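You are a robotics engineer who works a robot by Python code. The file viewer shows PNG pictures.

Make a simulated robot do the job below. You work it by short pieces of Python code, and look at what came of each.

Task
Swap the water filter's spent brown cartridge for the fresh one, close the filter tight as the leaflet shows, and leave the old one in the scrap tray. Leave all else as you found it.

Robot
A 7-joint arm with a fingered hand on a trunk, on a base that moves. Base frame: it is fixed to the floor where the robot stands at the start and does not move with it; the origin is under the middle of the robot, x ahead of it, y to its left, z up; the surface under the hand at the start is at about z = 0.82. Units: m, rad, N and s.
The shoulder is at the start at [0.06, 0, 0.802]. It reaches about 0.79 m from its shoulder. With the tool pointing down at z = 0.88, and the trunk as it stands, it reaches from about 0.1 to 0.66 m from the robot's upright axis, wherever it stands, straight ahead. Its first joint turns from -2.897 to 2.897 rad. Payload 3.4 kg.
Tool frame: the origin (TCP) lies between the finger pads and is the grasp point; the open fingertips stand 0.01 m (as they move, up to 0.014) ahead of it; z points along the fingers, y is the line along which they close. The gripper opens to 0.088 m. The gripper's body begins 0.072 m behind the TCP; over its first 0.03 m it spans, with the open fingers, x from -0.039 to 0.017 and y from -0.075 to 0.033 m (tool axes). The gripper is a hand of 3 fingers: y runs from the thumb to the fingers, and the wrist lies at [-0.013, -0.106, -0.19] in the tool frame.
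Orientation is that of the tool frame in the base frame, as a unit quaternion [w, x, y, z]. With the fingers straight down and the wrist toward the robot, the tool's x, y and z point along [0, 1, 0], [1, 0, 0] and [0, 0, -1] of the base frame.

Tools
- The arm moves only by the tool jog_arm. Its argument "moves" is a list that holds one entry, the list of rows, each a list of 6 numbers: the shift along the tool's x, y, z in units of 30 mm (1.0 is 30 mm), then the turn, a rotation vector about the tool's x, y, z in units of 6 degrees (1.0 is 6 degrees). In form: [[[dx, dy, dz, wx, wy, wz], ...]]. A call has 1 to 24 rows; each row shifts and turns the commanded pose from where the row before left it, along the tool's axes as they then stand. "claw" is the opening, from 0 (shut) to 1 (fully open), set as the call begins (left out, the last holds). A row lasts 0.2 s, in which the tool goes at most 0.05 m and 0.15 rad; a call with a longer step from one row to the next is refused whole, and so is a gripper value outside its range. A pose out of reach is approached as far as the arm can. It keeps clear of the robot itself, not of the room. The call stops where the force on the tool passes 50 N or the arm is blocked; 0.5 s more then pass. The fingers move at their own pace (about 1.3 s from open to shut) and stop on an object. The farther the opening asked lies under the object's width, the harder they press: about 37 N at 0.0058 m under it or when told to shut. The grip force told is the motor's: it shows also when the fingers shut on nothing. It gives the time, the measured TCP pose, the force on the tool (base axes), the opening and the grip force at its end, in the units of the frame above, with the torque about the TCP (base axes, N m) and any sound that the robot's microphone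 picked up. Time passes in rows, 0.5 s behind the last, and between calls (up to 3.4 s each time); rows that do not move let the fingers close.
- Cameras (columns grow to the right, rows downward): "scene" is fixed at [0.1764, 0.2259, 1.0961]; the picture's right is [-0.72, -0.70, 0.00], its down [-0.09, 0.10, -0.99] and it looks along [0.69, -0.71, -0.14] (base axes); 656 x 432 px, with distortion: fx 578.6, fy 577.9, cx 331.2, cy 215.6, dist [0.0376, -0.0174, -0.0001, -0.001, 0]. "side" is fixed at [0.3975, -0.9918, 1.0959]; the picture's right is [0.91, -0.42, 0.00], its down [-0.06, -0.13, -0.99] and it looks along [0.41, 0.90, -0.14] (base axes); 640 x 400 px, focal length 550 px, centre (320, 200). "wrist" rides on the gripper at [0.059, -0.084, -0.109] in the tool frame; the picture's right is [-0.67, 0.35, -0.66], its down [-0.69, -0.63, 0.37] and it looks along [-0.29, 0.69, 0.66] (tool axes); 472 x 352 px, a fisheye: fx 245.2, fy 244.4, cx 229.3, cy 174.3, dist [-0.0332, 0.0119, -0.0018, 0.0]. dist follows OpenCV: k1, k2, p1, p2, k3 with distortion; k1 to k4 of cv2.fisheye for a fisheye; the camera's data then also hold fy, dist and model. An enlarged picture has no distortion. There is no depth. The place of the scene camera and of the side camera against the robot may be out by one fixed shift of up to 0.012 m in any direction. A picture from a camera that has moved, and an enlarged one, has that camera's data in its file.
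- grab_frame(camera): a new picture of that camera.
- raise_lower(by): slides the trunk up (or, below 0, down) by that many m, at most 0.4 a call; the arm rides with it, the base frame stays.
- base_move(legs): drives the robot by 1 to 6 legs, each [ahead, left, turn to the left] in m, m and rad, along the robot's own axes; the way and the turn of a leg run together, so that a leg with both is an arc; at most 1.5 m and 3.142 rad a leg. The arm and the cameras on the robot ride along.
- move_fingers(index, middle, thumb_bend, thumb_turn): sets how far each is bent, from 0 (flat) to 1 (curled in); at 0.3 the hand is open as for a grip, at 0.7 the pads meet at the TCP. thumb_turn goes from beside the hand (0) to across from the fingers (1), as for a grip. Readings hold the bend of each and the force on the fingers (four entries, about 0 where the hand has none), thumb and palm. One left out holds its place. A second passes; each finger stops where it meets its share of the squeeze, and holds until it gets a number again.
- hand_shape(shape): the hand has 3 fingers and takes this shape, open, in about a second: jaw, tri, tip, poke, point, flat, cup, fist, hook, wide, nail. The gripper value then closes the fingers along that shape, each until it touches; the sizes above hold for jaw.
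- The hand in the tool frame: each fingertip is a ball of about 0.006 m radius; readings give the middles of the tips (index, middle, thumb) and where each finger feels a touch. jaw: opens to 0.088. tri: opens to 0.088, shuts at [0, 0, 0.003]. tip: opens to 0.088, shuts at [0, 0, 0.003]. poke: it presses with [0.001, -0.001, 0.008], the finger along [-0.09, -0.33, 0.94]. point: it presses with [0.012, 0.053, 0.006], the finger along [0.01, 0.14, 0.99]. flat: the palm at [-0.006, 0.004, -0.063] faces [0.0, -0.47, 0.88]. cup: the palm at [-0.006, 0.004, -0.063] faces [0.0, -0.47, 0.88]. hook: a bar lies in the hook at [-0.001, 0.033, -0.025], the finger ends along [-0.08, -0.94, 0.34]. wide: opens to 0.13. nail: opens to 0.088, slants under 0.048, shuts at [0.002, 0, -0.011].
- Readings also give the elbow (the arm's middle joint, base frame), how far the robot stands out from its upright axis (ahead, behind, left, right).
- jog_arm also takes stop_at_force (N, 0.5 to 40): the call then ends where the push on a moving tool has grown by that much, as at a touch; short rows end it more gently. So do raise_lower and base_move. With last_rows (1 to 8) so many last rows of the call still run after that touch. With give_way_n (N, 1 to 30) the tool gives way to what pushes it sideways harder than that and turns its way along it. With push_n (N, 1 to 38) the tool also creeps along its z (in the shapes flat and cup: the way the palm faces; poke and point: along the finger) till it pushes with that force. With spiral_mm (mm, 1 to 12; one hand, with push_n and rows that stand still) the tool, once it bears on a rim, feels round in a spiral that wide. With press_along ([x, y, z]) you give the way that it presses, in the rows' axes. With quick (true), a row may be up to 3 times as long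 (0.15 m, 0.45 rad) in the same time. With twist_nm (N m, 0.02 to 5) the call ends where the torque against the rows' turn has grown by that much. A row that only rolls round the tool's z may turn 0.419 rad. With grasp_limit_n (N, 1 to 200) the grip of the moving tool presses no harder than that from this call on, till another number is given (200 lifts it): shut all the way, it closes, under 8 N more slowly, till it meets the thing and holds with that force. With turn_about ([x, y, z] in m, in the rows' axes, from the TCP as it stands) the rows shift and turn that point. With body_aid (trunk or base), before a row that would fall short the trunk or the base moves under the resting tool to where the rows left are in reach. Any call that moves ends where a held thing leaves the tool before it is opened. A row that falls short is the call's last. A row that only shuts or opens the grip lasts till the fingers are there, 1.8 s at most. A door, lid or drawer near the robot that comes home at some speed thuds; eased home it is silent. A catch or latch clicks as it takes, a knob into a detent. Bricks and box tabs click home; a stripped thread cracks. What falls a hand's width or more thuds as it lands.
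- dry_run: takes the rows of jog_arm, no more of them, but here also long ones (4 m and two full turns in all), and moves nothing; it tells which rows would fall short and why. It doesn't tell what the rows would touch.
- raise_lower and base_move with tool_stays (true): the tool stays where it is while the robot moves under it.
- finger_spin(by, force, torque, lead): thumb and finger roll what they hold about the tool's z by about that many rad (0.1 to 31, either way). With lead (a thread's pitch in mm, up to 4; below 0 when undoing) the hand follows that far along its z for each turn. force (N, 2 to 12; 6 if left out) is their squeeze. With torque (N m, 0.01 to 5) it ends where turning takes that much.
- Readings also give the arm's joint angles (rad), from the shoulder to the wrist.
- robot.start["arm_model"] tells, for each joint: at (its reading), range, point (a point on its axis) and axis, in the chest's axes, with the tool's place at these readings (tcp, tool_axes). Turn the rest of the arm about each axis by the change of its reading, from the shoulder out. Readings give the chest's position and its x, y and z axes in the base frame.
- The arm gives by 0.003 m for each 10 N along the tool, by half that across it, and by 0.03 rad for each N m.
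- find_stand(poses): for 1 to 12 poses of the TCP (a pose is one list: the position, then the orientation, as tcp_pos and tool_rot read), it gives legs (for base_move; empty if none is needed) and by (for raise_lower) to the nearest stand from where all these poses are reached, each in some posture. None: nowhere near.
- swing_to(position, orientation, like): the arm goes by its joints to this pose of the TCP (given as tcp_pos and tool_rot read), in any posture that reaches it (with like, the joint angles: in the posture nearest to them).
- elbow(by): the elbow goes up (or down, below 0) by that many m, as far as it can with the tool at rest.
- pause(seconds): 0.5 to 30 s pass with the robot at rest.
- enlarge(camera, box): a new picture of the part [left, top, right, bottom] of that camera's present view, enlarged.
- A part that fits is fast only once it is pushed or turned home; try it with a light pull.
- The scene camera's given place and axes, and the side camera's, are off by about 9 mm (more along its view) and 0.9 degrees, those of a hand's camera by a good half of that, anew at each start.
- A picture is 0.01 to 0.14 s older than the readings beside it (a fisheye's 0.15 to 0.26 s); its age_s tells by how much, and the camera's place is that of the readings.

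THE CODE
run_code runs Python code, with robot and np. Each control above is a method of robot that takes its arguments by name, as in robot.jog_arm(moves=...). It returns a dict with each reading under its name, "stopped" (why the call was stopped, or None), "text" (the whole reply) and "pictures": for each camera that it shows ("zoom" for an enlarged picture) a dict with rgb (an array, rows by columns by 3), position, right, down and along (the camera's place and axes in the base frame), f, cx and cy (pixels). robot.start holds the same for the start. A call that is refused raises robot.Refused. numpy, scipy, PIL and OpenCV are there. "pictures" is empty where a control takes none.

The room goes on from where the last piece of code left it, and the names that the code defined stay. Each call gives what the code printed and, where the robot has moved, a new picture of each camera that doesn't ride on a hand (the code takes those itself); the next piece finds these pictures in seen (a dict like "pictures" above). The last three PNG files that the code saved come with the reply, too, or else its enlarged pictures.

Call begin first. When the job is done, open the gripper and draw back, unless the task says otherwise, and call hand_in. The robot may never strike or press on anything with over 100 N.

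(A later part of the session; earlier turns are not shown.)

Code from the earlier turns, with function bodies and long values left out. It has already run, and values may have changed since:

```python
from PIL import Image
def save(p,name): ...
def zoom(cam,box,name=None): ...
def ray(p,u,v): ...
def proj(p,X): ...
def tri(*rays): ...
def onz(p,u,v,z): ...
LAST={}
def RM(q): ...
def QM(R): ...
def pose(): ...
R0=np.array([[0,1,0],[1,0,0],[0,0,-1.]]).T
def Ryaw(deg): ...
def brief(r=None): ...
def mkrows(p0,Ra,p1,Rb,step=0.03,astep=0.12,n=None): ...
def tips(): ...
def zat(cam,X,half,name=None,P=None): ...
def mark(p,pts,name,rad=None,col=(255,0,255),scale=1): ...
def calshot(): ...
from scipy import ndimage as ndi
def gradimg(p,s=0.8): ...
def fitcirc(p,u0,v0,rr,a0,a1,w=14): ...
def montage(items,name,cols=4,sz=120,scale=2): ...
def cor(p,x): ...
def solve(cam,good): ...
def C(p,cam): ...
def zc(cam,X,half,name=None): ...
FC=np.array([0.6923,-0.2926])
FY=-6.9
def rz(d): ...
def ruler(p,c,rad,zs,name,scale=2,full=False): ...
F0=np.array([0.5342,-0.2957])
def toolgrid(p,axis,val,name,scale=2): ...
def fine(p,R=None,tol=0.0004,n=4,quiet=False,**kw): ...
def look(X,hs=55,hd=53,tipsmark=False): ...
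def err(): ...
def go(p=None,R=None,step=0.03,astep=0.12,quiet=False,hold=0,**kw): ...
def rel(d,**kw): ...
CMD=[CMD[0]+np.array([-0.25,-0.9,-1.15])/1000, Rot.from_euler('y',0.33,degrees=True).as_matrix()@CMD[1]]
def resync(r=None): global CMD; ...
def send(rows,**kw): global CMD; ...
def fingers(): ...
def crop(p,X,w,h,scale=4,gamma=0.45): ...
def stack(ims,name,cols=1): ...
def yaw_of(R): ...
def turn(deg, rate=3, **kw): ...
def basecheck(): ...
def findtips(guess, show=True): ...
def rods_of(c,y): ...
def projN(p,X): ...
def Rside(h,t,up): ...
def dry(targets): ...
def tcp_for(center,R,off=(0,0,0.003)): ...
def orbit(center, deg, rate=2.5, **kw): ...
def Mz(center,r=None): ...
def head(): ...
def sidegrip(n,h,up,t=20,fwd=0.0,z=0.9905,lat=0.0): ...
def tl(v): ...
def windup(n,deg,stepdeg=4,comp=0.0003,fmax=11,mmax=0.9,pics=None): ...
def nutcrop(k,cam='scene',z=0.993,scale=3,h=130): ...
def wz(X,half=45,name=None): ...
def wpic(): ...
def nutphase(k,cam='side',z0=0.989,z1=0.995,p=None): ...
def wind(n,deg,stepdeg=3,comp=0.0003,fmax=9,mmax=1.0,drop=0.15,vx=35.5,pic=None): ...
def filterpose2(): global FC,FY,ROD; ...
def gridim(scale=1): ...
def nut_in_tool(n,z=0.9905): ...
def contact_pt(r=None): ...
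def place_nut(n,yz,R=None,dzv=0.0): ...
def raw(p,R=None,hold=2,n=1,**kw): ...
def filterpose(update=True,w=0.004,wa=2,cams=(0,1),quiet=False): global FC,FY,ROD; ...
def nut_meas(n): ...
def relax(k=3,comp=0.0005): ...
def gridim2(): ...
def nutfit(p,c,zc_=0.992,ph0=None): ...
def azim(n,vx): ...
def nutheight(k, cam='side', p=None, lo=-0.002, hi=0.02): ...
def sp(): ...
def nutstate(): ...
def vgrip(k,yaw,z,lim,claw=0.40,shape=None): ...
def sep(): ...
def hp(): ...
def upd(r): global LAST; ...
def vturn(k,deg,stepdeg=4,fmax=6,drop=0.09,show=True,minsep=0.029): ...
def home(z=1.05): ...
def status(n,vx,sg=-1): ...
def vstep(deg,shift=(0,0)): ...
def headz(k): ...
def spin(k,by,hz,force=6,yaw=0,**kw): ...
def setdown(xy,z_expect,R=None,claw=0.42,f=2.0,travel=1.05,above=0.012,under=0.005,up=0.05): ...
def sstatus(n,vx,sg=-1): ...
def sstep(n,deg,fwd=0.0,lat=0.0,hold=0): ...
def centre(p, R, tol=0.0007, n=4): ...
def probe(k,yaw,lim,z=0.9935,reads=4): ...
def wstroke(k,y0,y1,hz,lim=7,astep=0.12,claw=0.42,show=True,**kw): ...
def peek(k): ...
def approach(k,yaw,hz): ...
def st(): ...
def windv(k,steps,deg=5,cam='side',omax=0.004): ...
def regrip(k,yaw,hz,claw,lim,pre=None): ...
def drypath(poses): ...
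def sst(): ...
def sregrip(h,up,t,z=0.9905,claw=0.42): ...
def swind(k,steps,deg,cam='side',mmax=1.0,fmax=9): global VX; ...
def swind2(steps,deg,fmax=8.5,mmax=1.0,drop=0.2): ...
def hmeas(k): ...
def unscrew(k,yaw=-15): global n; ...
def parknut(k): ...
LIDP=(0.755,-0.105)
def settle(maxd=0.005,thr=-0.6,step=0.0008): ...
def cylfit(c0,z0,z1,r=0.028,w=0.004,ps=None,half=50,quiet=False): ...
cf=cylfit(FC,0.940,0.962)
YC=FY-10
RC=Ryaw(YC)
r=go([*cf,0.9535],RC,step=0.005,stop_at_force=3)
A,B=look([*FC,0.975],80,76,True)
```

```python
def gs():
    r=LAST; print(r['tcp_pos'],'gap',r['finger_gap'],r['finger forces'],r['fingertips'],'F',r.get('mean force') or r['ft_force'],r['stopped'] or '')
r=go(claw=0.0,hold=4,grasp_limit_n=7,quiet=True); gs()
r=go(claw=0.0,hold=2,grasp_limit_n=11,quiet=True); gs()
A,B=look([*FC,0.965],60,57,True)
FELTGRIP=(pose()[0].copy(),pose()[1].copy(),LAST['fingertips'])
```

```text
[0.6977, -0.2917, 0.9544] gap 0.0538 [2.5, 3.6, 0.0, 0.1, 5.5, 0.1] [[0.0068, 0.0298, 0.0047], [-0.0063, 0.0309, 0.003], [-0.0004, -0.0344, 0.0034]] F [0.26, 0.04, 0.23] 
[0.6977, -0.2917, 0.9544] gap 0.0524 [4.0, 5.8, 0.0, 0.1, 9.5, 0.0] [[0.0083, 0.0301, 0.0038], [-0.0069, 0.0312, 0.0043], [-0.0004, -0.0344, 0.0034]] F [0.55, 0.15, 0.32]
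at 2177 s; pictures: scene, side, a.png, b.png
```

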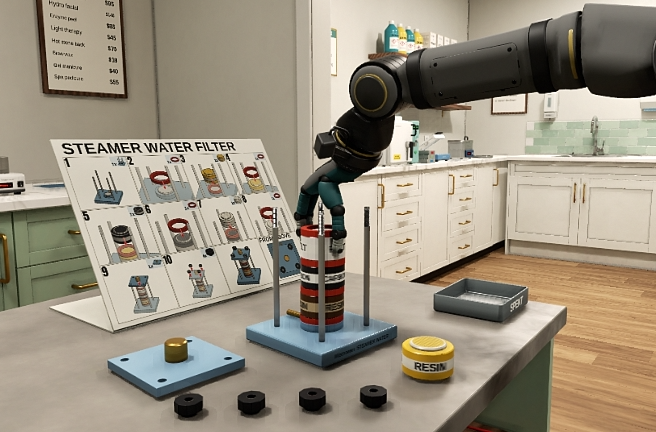

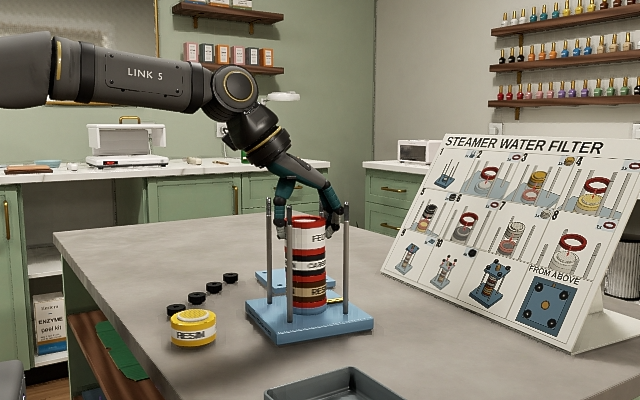

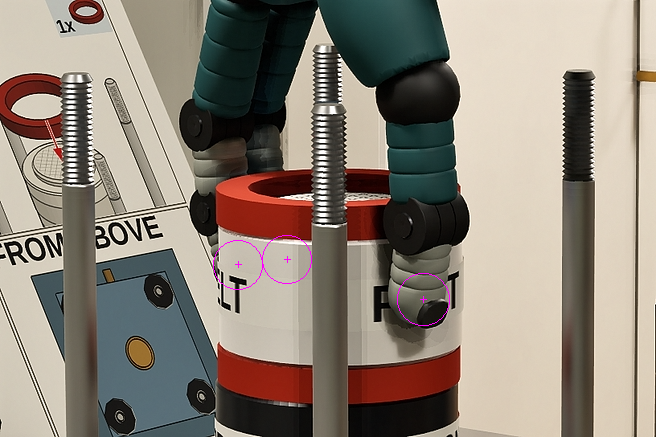

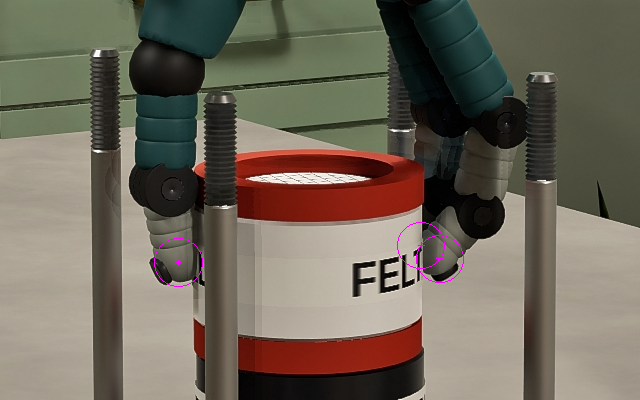

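```python
p0=CMD[0].copy()
for dz in (0.004,0.012):
    r=raw(p0+[0,0,dz],n=4,hold=2,stop_at_force=6); gs()
    if r['stopped']: break
A,B=look([*FC,0.955],60,57)
```

```text
[0.6972, -0.2922, 0.9574] gap 0.0523 [3.9, 5.7, 0.0, 0.0, 9.8, 0.0] [[0.0083, 0.0301, 0.0038], [-0.0069, 0.0312, 0.0043], [-0.0004, -0.0344, 0.0034]] F [0.11, -0.12, -0.97] 
[0.6981, -0.2916, 0.9658] gap 0.0518 [4.3, 5.8, 0.0, 0.1, 10.5, 0.0] [[0.0067, 0.0297, 0.0032], [-0.0069, 0.0302, 0.0025], [0.0013, -0.0333, 0.0028]] F [0.31, -0.13, -1.14]
at 2180 s; pictures: scene, side, a.png, b.png
```

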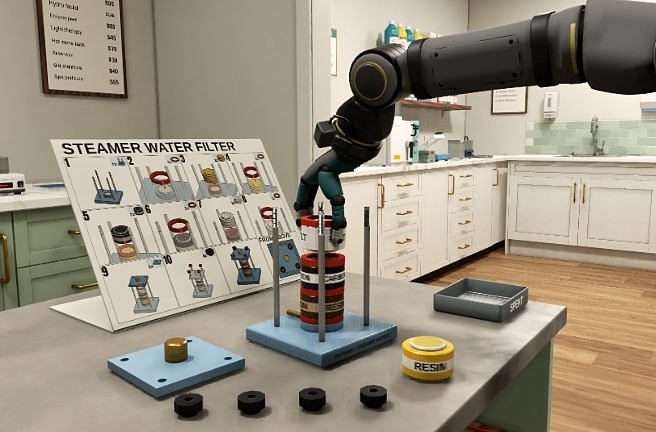

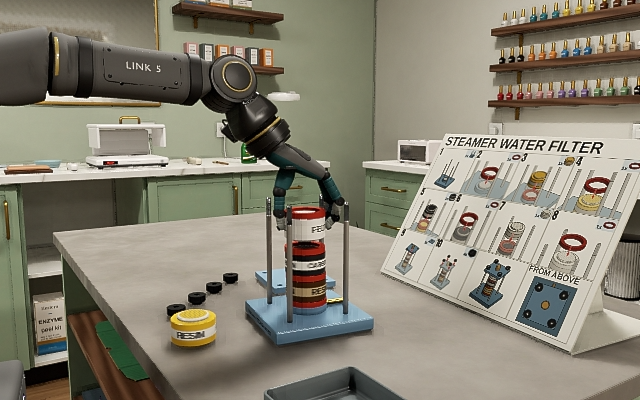

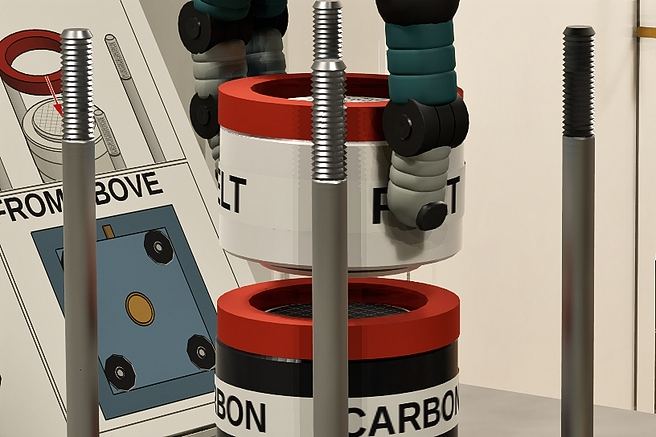

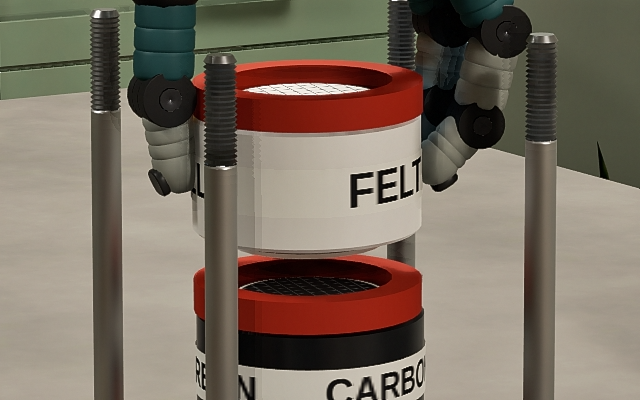

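```python
def carry_down(xy,zexp,R=None,travel=1.05):
    R=CMD[1] if R is None else R
    r=go([*CMD[0][:2],travel],step=0.008,quiet=True,stop_at_force=6)
    if r['stopped']: gs(); return False
    go([*xy,travel],R,step=0.015,quiet=True,astep=0.06)
    r=go([*xy,zexp+0.012],R,step=0.015,quiet=True,hold=1); gs()
    if r['stopped']: return False
    r=go([*xy,zexp-0.005],R,step=0.0015,stop_at_force=2.0,quiet=True); gs()
    return bool(r['stopped']) and abs(LAST['tcp_pos'][2]-zexp)<0.004
def letgo(claw=0.86,up=0.06):
    settle(thr=-0.2,maxd=0.003); rel_=(pose()[0].copy(),pose()[1].copy())
    go(claw=claw,hold=3,quiet=True); resync(); go(CMD[0]+[0,0,up],step=0.01,quiet=True); return rel_
FELTP=(0.55,-0.40)
ok=carry_down(FELTP,0.9544-0.935+0.824); print(ok)
if ok: FELTREL=letgo()
A,B=look([*FELTP,0.85],60,70)
```

```text
[0.5499, -0.4001, 0.8559] gap 0.0523 [4.5, 6.6, 0.0, 0.1, 10.7, 0.0] [[0.0067, 0.0287, 0.0038], [-0.0071, 0.0299, 0.0035], [0.0002, -0.0337, 0.0033]] F [0.7, 0.4, -1.3] 
   !! ["stopped in row 12: the force on the tool changed by as much as was asked; the commanded pose now lies on the row's line, as far along as the tool got"]
[0.551, -0.4007, 0.8423] gap 0.05 [4.6, 6.0, 0.1, 0.0, 10.6, 0.1] [[0.0067, 0.0287, 0.0038], [-0.0071, 0.0299, 0.0035], [-0.0003, -0.0337, 0.0026]] F [-0.1, -0.5, 0.1] stopped in row 12: the force on the tool changed by as much as was asked; the commanded pose now lies on the row's line, as far along as the tool got
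True
settled [0.5498, -0.4005, 0.8433] [-0.02, -0.09, 1.11]
at 2198 s; pictures: scene, side, a.png, b.png
```

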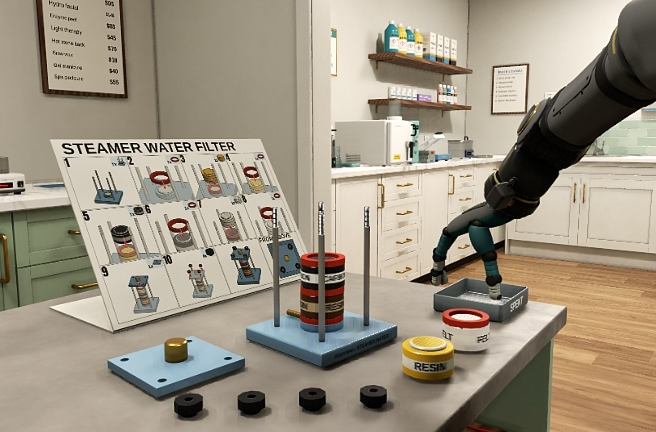

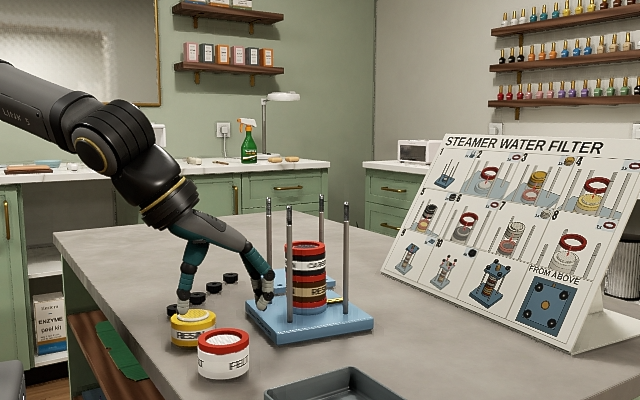

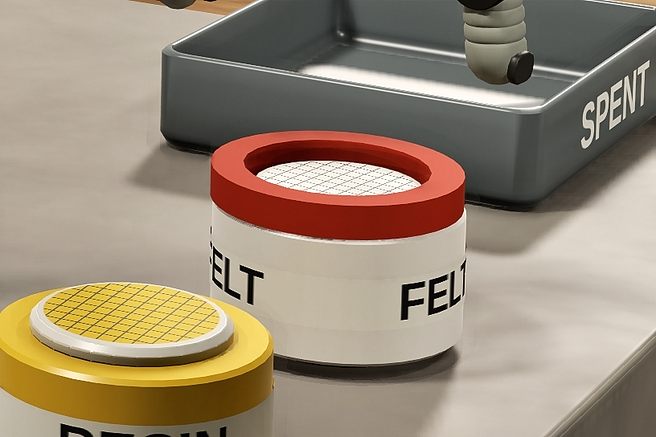

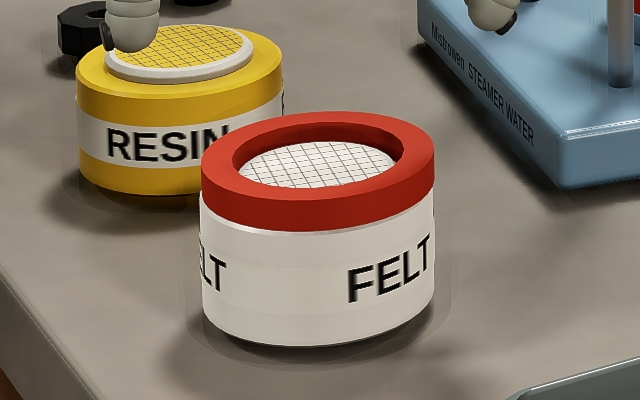

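```python
go([*CMD[0][:2],1.04],step=0.025,quiet=True); go([0.64,-0.30,1.04],RC,quiet=True); upd(robot.elbow(by=0.15)); resync()
cc=FC+np.array([0.0,0.0])
go([*cc,1.02],RC,claw=0.84,quiet=True,hold=1); centre([*cc,1.0],RC,n=2)
r=go([*cc,0.9165],RC,step=0.005,stop_at_force=3)
if not r['stopped']: print(centre([*cc,0.9165],RC))
print(LAST['elbow'])
A,B=look([*FC,0.96],90,86,True)
```

```text
!! ['out of reach, approached as far as the arm can: row 1']
t 2210.2 p [ 0.6983 -0.2905  0.9172] rot [  0.2   0.4 -10.9] F [-0.1, -0.4, -0.2] M [0.01, -0.01, 0.02] gap 0.0743 gf 0.0 stop None
    err [-0.53  0.09  0.39  0.15  0.21 -0.22]
[-0.     -0.0008  0.0004]
[0.299, -0.1893, 1.1388]
at 2215 s; pictures: scene, side, a.png, b.png
```

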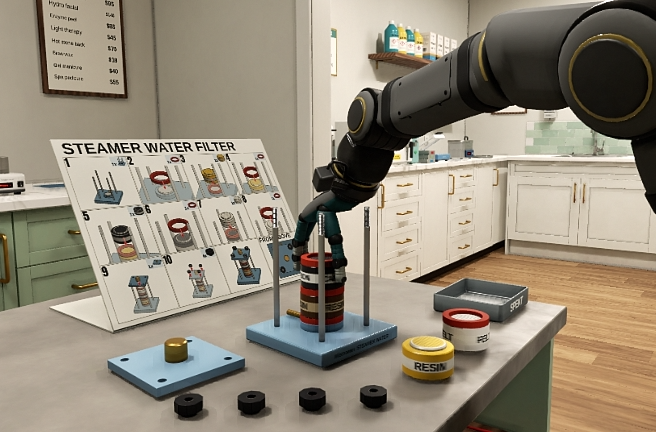

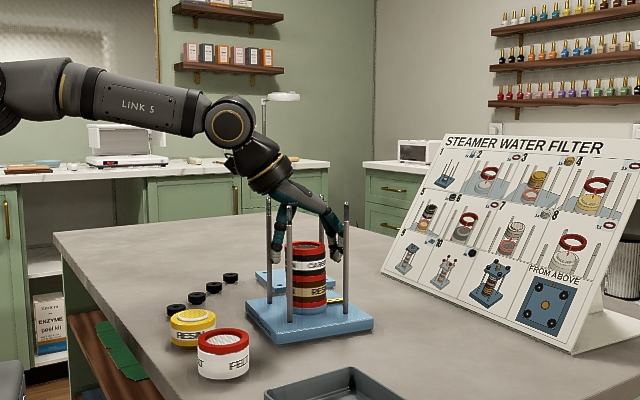

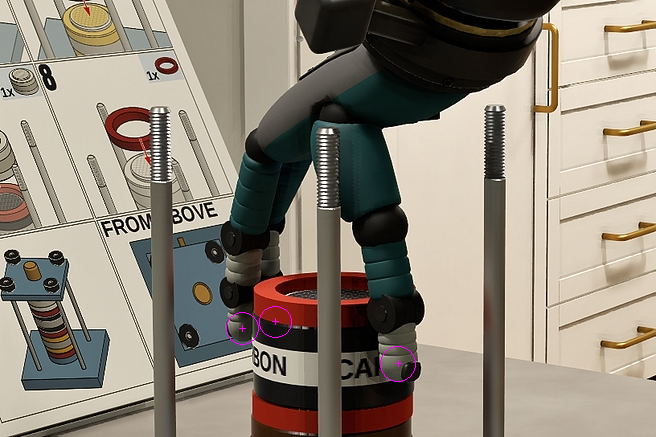

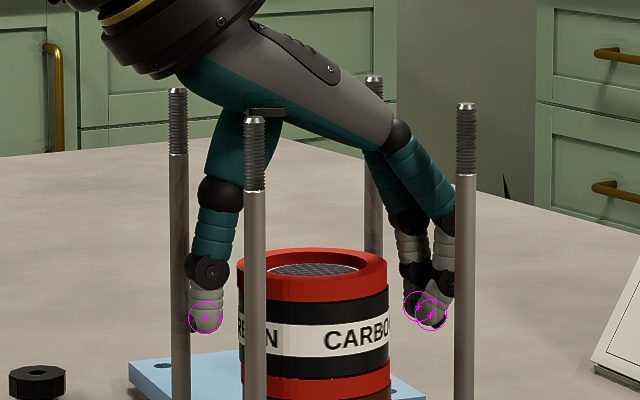

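```python
r=go(claw=0.0,hold=4,grasp_limit_n=7,quiet=True); gs()
r=go(claw=0.0,hold=2,grasp_limit_n=11,quiet=True); gs()
CARBGRIP=(pose()[0].copy(),pose()[1].copy(),LAST['fingertips'])
p0=CMD[0].copy()
for dz in (0.004,0.012):
    r=raw(p0+[0,0,dz],n=4,hold=2,stop_at_force=6); gs()
    if r['stopped']: break
A,B=look([*FC,0.915],60,57)
```

```text
[0.6992, -0.2893, 0.9171] gap 0.0515 [3.3, 3.4, 0.0, 0.0, 6.6, 0.0] [[0.0071, 0.0306, 0.0033], [-0.0071, 0.0319, 0.0029], [-0.0005, -0.0345, 0.0035]] F [-0.02, -0.07, -0.08] 
[0.6992, -0.2893, 0.9172] gap 0.0512 [4.8, 5.3, 0.0, 0.1, 10.4, 0.1] [[0.0082, 0.0296, 0.004], [-0.0071, 0.0319, 0.0029], [-0.0003, -0.0333, 0.0021]] F [0.01, -0.02, -0.02] 
[0.6995, -0.2897, 0.9208] gap 0.051 [5.3, 5.2, 0.0, 0.0, 10.6, 0.0] [[0.0082, 0.0296, 0.004], [-0.0071, 0.0319, 0.0029], [-0.0003, -0.0333, 0.0021]] F [-0.24, 0.1, -0.99] 
[0.6991, -0.2911, 0.9305] gap 0.05 [5.6, 5.1, 0.0, 0.1, 10.7, 0.1] [[0.0069, 0.0308, 0.003], [-0.0071, 0.0319, 0.0029], [0.0003, -0.0327, 0.002]] F [0.02, -0.1, -1.23]
at 2221 s; pictures: scene, side, a.png, b.png
```

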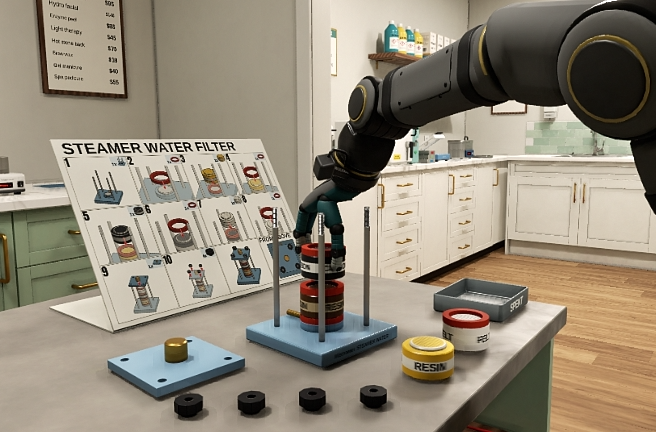

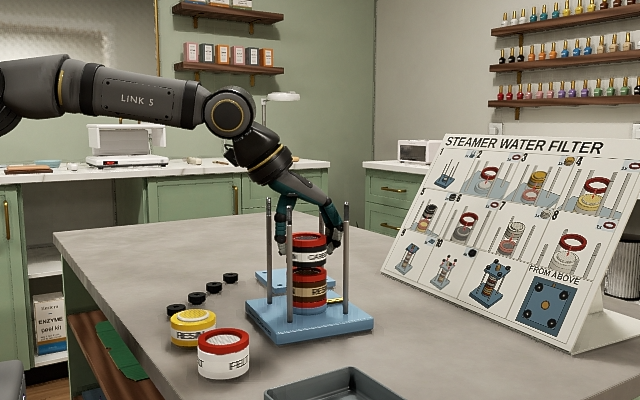

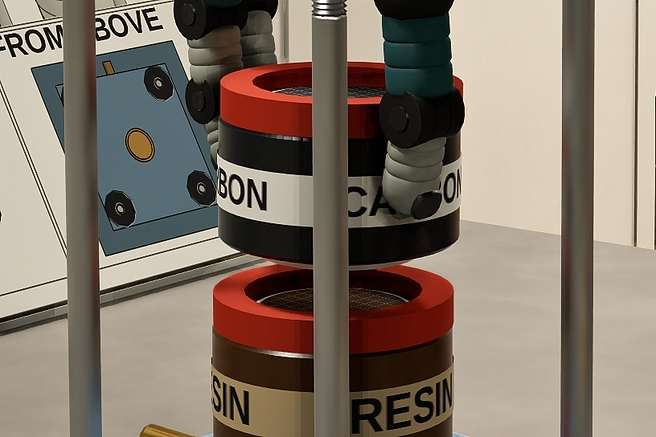

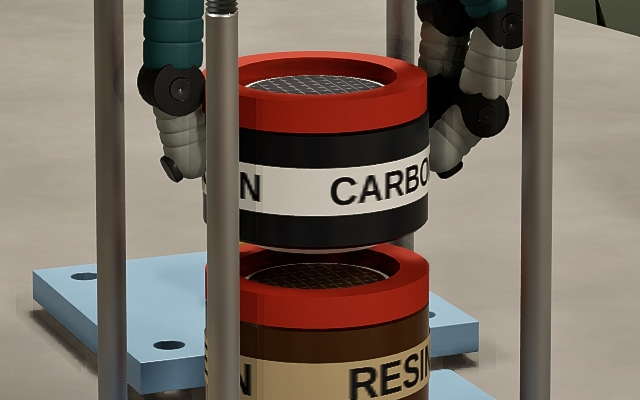

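```python
CARBP=(0.665,-0.44)
ok=carry_down(CARBP,0.843); print(ok)
if ok: CARBREL=letgo(claw=0.84)
A,B=look([*CARBP,0.85],60,70)
```

```text
[0.6651, -0.4401, 0.8547] gap 0.0498 [4.8, 5.1, 0.0, 0.1, 10.1, 0.1] [[0.0072, 0.029, 0.0046], [-0.0075, 0.0306, 0.0029], [0.0, -0.0334, 0.0024]] F [-0.2, -0.5, -1.5] 
   !! ["stopped in row 10: the force on the tool changed by as much as was asked; the commanded pose now lies on the row's line, as far along as the tool got"]
[0.6652, -0.4392, 0.8454] gap 0.0498 [5.5, 5.3, 0.1, 0.0, 10.5, 0.0] [[0.0072, 0.029, 0.0046], [-0.0076, 0.031, 0.0033], [-0.0004, -0.0339, 0.0024]] F [0.0, -0.2, -0.7] stopped in row 10: the force on the tool changed by as much as was asked; the commanded pose now lies on the row's line, as far along as the tool got
True
settled [0.6654, -0.44, 0.8442] [0.38, 0.69, 1.52]
at 2239 s; pictures: scene, side, a.png, b.png
```

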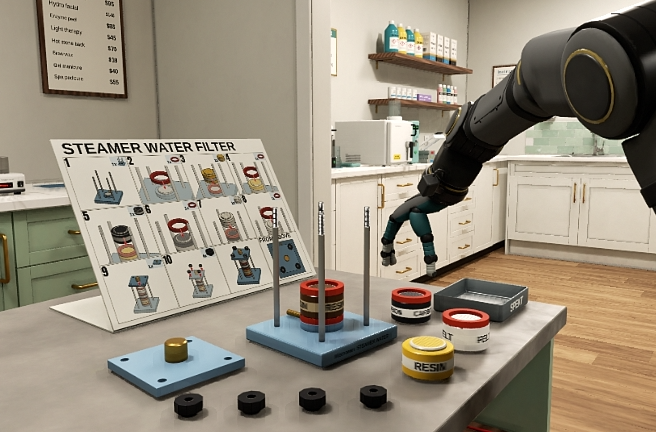

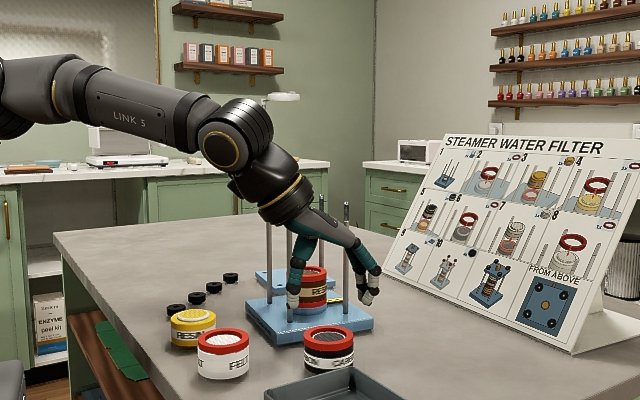

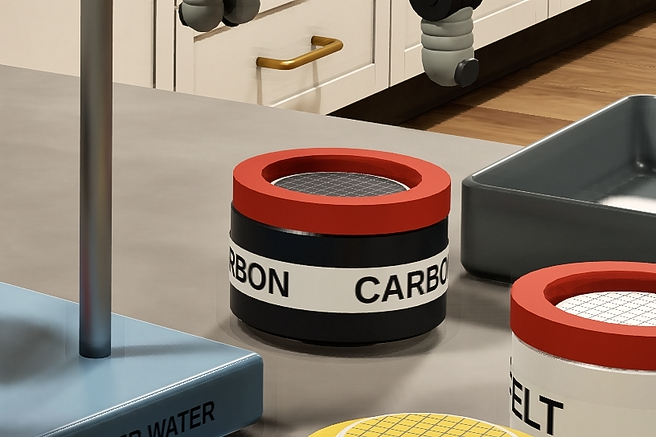

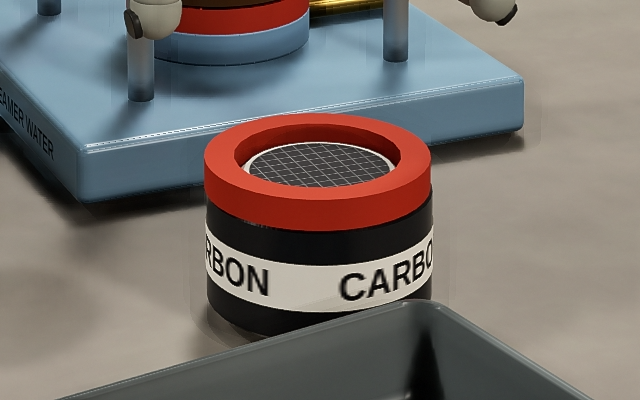

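```python
go([*CMD[0][:2],1.04],step=0.025,quiet=True); go([0.64,-0.30,1.04],RC,quiet=True); upd(robot.elbow(by=0.15)); resync()
import cv2
def circfit(c0,z0,r,ps,w=0.004,wz_=0.002,arc=(0,360),quiet=False,extra=()):
    # fit a level circle (and optional extra (dr,dz) circles) to the edges in the pictures
    G=[]
    for p in ps:
        im=(np.asarray(p['rgb']).astype(float)/255)**0.6*255; q=dict(p); q['rgb']=im
        G.append([np.asarray(x) for x in gradimg(q,1.0)])
    a=np.radians(np.arange(arc[0],arc[1],3.)); U=np.column_stack([np.cos(a),np.sin(a),0*a]); T=np.column_stack([-np.sin(a),np.cos(a),0*a])
    def sc(x):
        s=0
        for p,(gx,gy) in zip(ps,G):
            for (dr,dz) in ((0,0),)+tuple(extra):
                X=np.array([x[0],x[1],x[2]+dz])+(r+dr)*U; u,v=projN(p,X); u2,v2=projN(p,X+1e-4*T); tx,ty=u2-u,v2-v; L=np.hypot(tx,ty)+1e-9
                e=0
                for ch in range(3):
                    e=e+((-ty*ndi.map_coordinates(gx[...,ch],[v,u],order=1)+tx*ndi.map_coordinates(gy[...,ch],[v,u],order=1))/L)**2
                s+=np.minimum(np.sqrt(e),12).mean()
        return s
    best=max((sc([c0[0]+i,c0[1]+j,z0+kz]),i,j,kz) for i in np.arange(-w,w+1e-9,0.001) for j in np.arange(-w,w+1e-9,0.001) for kz in np.arange(-wz_,wz_+1e-9,0.0005))
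    from scipy.optimize import minimize
    x0=np.array([c0[0]+best[1],c0[1]+best[2],z0+best[3]])*1000
    o=minimize(lambda x:-sc(x/1000),x0,method='Nelder-Mead',options=dict(initial_simplex=np.vstack([x0,x0+np.eye(3)*0.4])))
    if not quiet: print('circle',(o.x/1000).round(4),'score',round(-o.fun,2))
    return o.x/1000
def drawc(p,X,rs,name):
    from PIL import ImageDraw
    im=Image.fromarray(np.asarray(p['rgb'])).copy(); d=ImageDraw.Draw(im); a=np.radians(np.arange(0,360,6.))
    for r in rs:
        u,v=projN(p,np.array(X)+r*np.column_stack([np.cos(a),np.sin(a),0*a]))
        for x,y in zip(u,v): d.point((x,y),fill=(0,255,255))
    im.save(name)
ps=[zc('scene',[*FC,0.885],45),zc('side',[*FC,0.885],45)]
for ro,ri in ((0.028,0.020),(0.028,0.0205),(0.028,0.021)):
    X=circfit(FC,0.8975,ro,ps,extra=((ri-ro,0),))
drawc(ps[0],X,(0.028,0.0205),'a.png'); drawc(ps[1],X,(0.028,0.0205),'b.png')
pf=[zc('scene',[*F0[:2],0.845],50),zc('side',[*F0[:2],0.845],45)]
XF=circfit(F0[:2],0.857,0.0175,pf); drawc(pf[0],XF,(0.0175,0.019),'c.png')
```

```text
!! ['out of reach, approached as far as the arm can: row 1']
circle [ 0.7    -0.2906  0.8973] score 30.88
circle [ 0.6998 -0.2907  0.8973] score 34.25
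circle [ 0.6995 -0.2913  0.8974] score 34.29
circle [ 0.5356 -0.2952  0.8583] score 21.46
at 2243 s; pictures: scene, side, a.png, b.png, c.png
```

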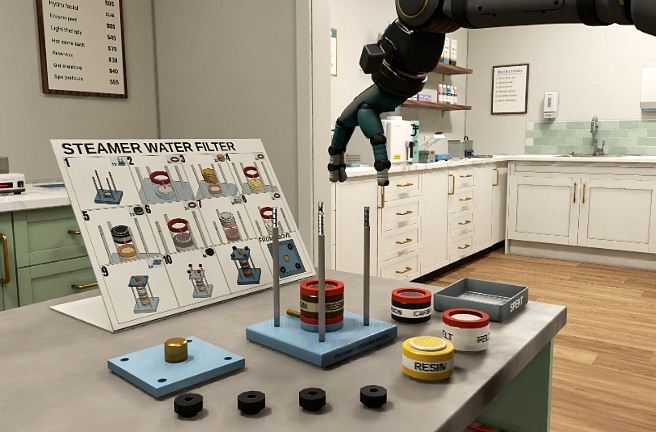

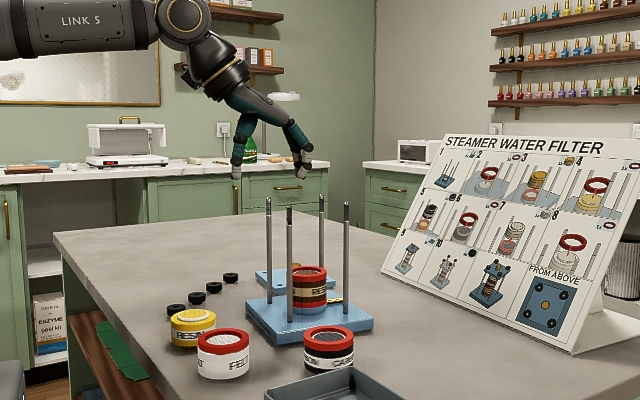

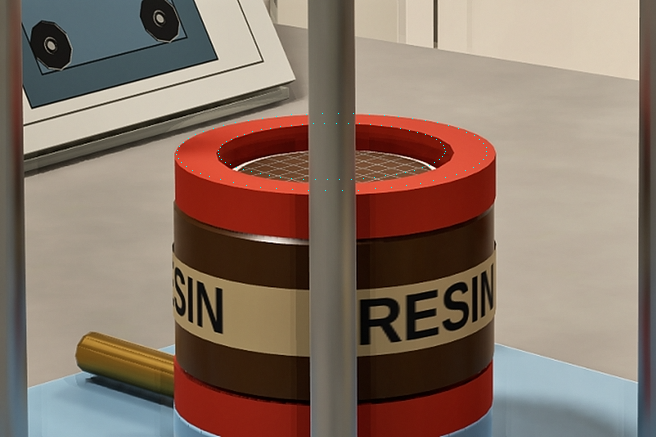

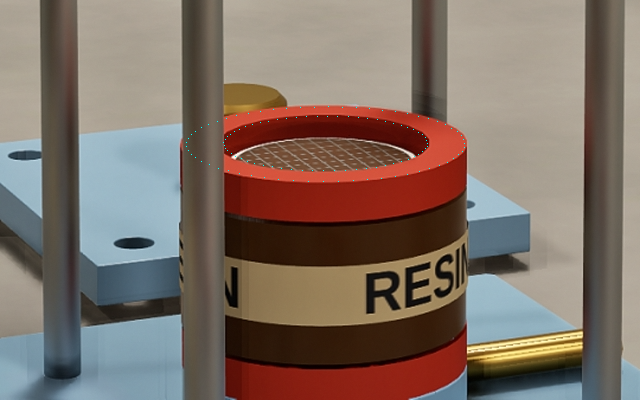

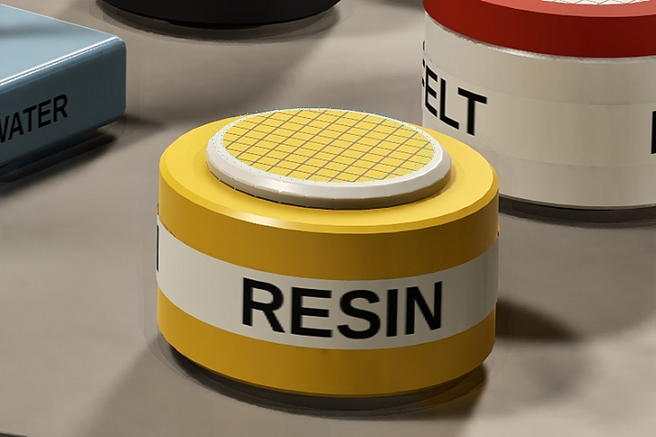

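```python
cr=np.array([0.6997,-0.2908])
go([*cr,1.02],RC,claw=0.82,quiet=True,hold=1); centre([*cr,0.97],RC,n=1)
r=go([*cr,0.8978],RC,step=0.005,stop_at_force=3)
if not r['stopped']:
    print(centre([*cr,0.8978],RC))
    r=go(claw=0.0,hold=5,grasp_limit_n=5,quiet=True); gs()
A,B=look([*FC,0.905],55,53,True)
D2=zc('side',[*FC,0.98],80); save(D2,'c.png')
```

```text
t 2249.4 p [ 0.7003 -0.2915  0.8991] rot [ -0.1  -0.1 -10. ] F [0.8, 0.4, 0.1] M [0.02, 0.0, -0.02] gap 0.0724 gf 0.1 stop None
    err [ 0.33 -0.39  0.72 -0.05 -0.04  0.27]
[-0.0012  0.0001 -0.0016]
[0.6994, -0.2907, 0.8963] gap 0.0522 [1.7, 2.5, 0.1, 0.1, 4.3, 0.0] [[0.0073, 0.0315, 0.0043], [-0.0065, 0.0319, 0.0026], [-0.0003, -0.033, 0.002]] F [-0.1, 0.06, 0.2]
at 2257 s; pictures: scene, side, a.png, b.png, c.png
```

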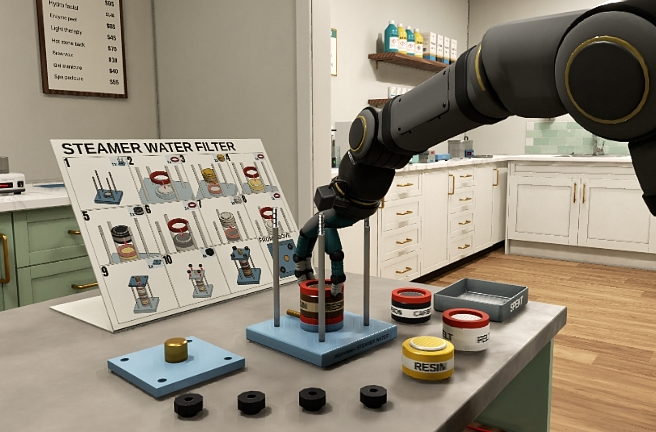

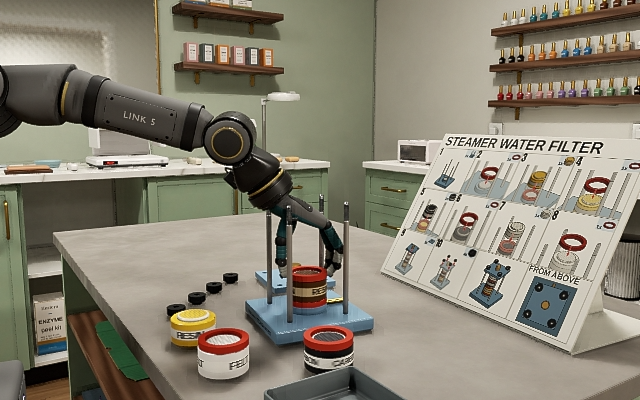

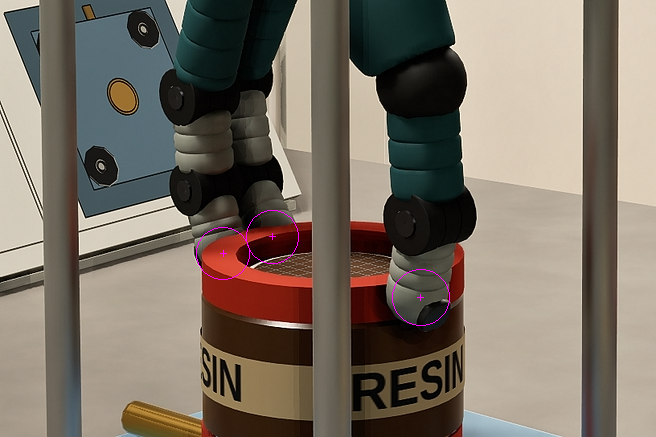

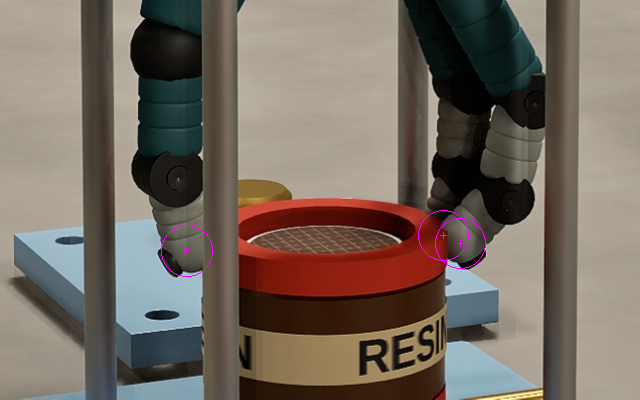

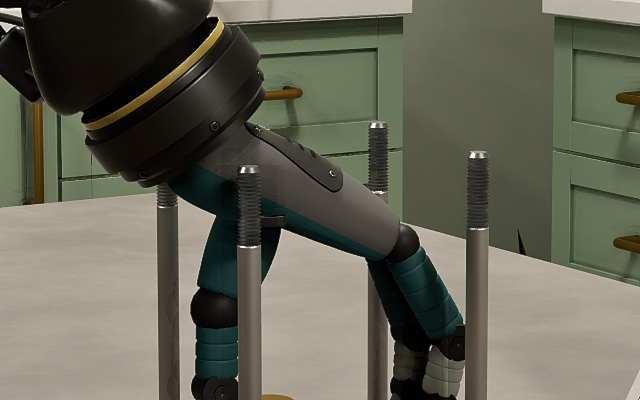

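```python
RINGGRIP=(pose()[0].copy(),pose()[1].copy())
p0=CMD[0].copy()
for dz in (0.004,0.012):
    r=raw(p0+[0,0,dz],n=4,hold=2,stop_at_force=5); gs()
    if r['stopped']: break
A,B=look([*FC,0.90],50,48)
X=circfit(cr,0.9093,0.0283,[A,B],extra=((-0.0075,0),)); print('ring rel TCP',(X-pose()[0]).round(4))
```

```text
[0.699, -0.2908, 0.9019] gap 0.0522 [1.6, 2.5, 0.0, 0.0, 4.4, 0.1] [[0.0073, 0.0315, 0.0043], [-0.0065, 0.0319, 0.0026], [-0.0003, -0.033, 0.002]] F [-0.12, -0.09, -0.15] 
[0.6995, -0.2915, 0.9079] gap 0.0522 [1.7, 2.5, 0.0, 0.0, 4.2, 0.0] [[0.0073, 0.0315, 0.0043], [-0.0065, 0.0319, 0.0026], [-0.0003, -0.033, 0.002]] F [-0.19, -0.15, 0.1] 
circle [ 0.6999 -0.2904  0.9092] score 30.14
ring rel TCP [0.0004 0.0011 0.0013]
at 2260 s; pictures: scene, side, a.png, b.png
```

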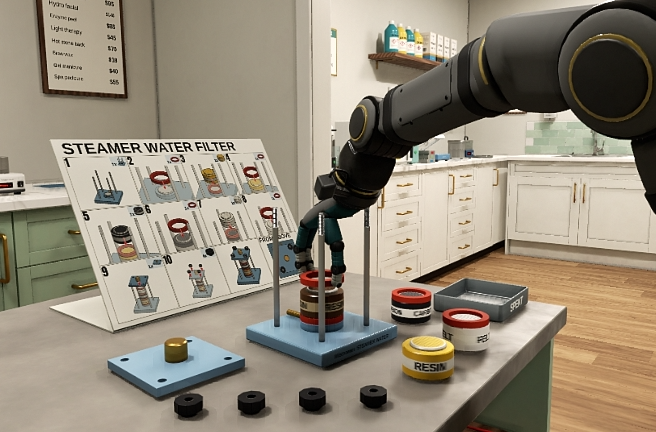

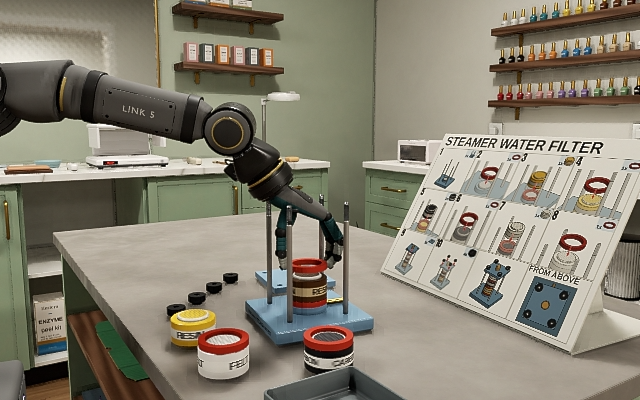

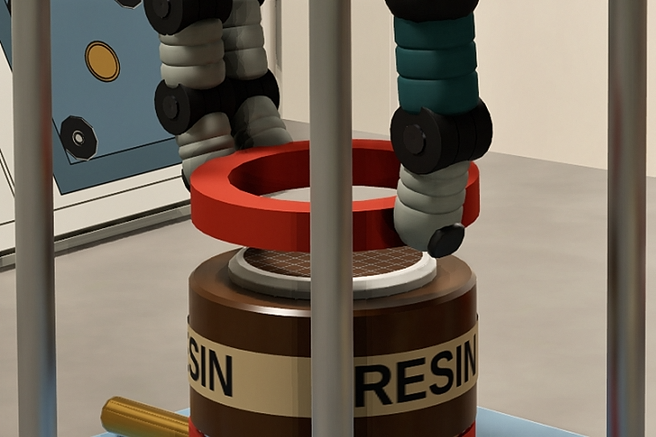

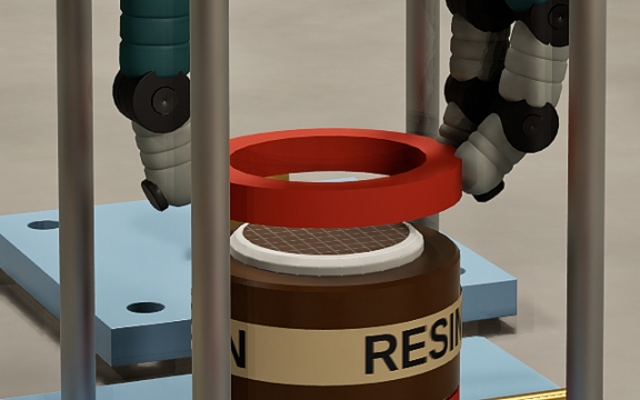

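```python
r=go([*CMD[0][:2],1.03],step=0.008,quiet=True,stop_at_force=6); print(r['stopped'])
FS=np.array([0.5350,-0.2955])
go([*FS,1.03],step=0.015,quiet=True); go([*FS,0.88],step=0.015,quiet=True); centre([FS[0]-0.0003,FS[1]-0.0005,0.869],RC,n=2); gs()
ps=[zc('scene',[*FS,0.855],52),zc('side',[*FS,0.855],45)]
X=circfit(FS,0.870,0.0283,ps,extra=((-0.0075,0),)); print('ring rel TCP',(X-pose()[0]).round(4))
cy=cylfit(FS,0.828,0.850,r=0.0282,ps=ps,w=0.003)
drawc(ps[0],X,(0.0283,0.0208),'a.png'); drawc(ps[1],X,(0.0283,0.0208),'b.png')
```

```text
None
[0.5343, -0.2965, 0.8694] gap 0.0521 [1.7, 2.6, 0.0, 0.0, 4.3, 0.0] [[0.0071, 0.0313, 0.0037], [-0.0065, 0.0319, 0.0026], [-0.0003, -0.033, 0.002]] F [0.0, -0.2, -0.1] 
circle [ 0.5352 -0.2959  0.8695] score 29.8
ring rel TCP [0.0009 0.0006 0.0001]
cyl [ 0.536 -0.296] rel FC mm [-163.2   -5.3] [[np.float64(0.6), np.float64(-1.2), np.float64(0.6)], [np.float64(0.2), np.float64(-1.1), np.float64(-1.1)]]
at 2273 s; pictures: scene, side, a.png, b.png
```

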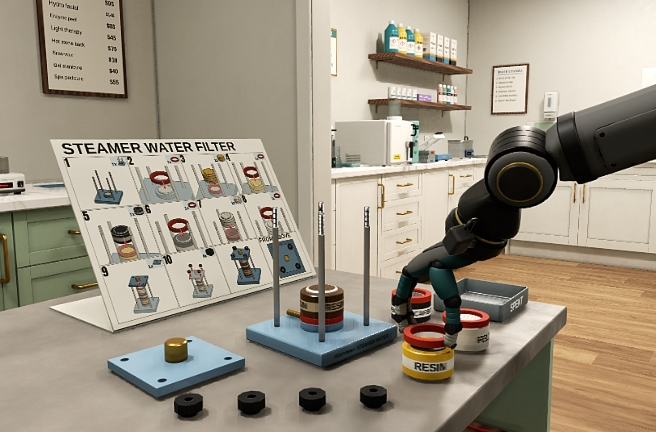

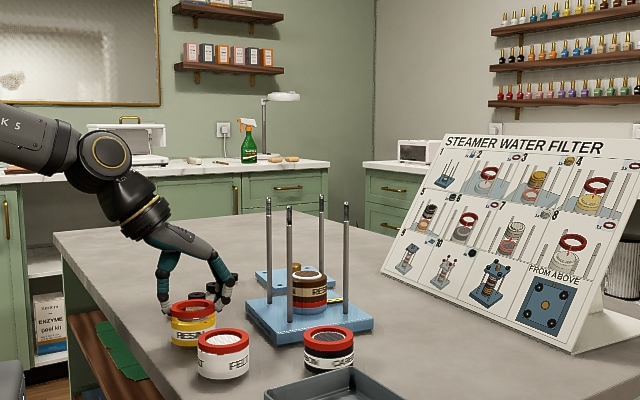

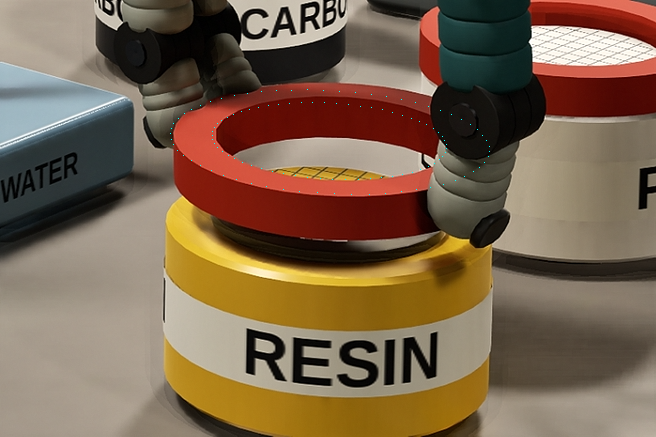

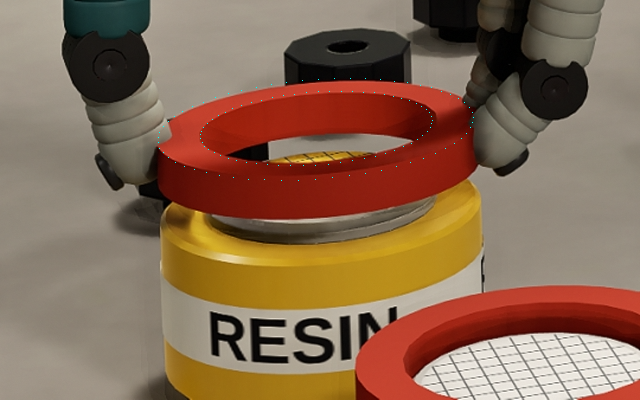

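```python
r=go([*CMD[0][:2],CMD[0][2]-0.012],step=0.001,stop_at_force=1.8,quiet=True); gs()
ps=[zc('scene',[*FS,0.855],52),zc('side',[*FS,0.855],45)]
X=circfit(FS,0.863,0.0283,ps,extra=((-0.0075,0),))
save(ps[0],'a.png'); save(ps[1],'b.png')
```

```text
!! ["stopped in row 9: the force on the tool changed by as much as was asked; the commanded pose now lies on the row's line, as far along as the tool got"]
[0.5347, -0.2963, 0.8629] gap 0.052 [2.0, 2.5, 0.1, 0.0, 4.2, 0.0] [[0.0071, 0.0313, 0.0037], [-0.0065, 0.0319, 0.0026], [-0.0003, -0.033, 0.002]] F [-0.4, 0.4, 1.0] stopped in row 9: the force on the tool changed by as much as was asked; the commanded pose now lies on the row's line, as far along as the tool got
circle [ 0.5361 -0.2936  0.8642] score 27.85
at 2276 s; pictures: scene, side, a.png, b.png
```

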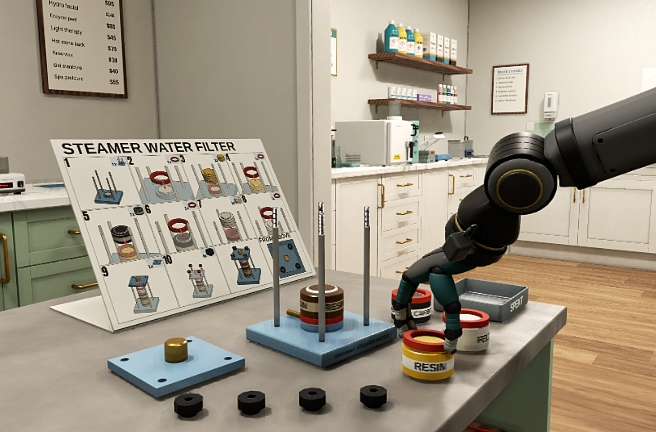

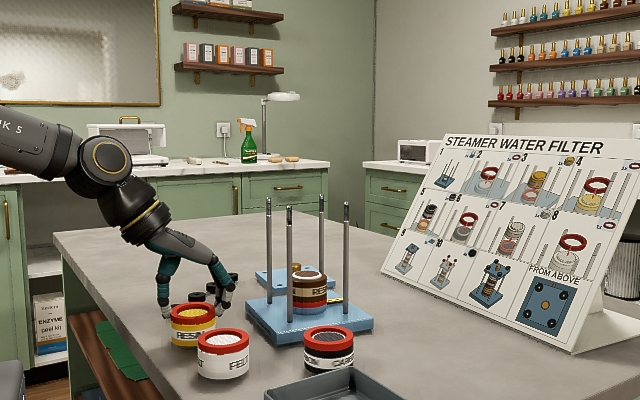

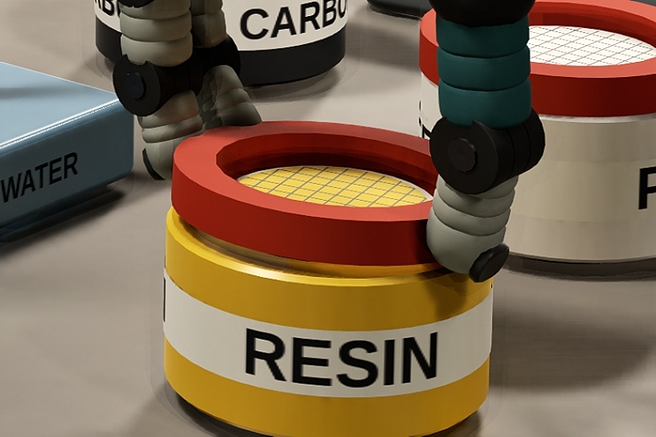

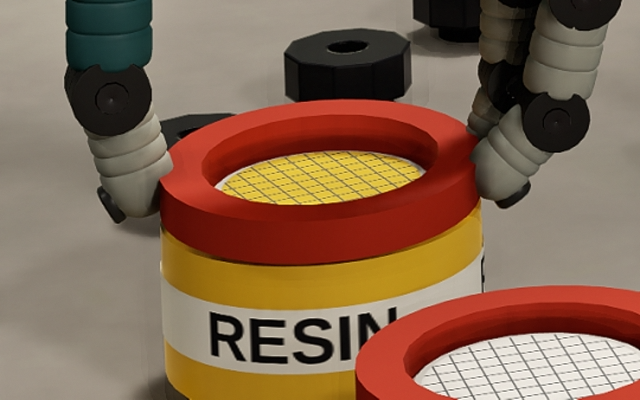

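```python
r=raw(CMD[0]+[0,0.0012,0],hold=2); gs()
r=raw(CMD[0]+[0,0,-0.001],hold=2); gs()
ps=[zc('scene',[*FS,0.855],52),zc('side',[*FS,0.855],45)]
save(ps[0],'a.png'); save(ps[1],'b.png')
```

```text
[0.5353, -0.2954, 0.8639] gap 0.052 [2.0, 2.5, 0.1, 0.1, 4.3, 0.1] [[0.0071, 0.0313, 0.0037], [-0.0065, 0.0319, 0.0026], [-0.0003, -0.033, 0.002]] F [-0.17, 0.74, -0.34] 
[0.5361, -0.2951, 0.8625] gap 0.052 [1.9, 2.5, 0.1, 0.0, 4.3, 0.0] [[0.0071, 0.0313, 0.0037], [-0.0065, 0.0319, 0.0026], [-0.0003, -0.033, 0.002]] F [0.14, -0.04, -0.63]
at 2277 s; pictures: scene, side, a.png, b.png
```

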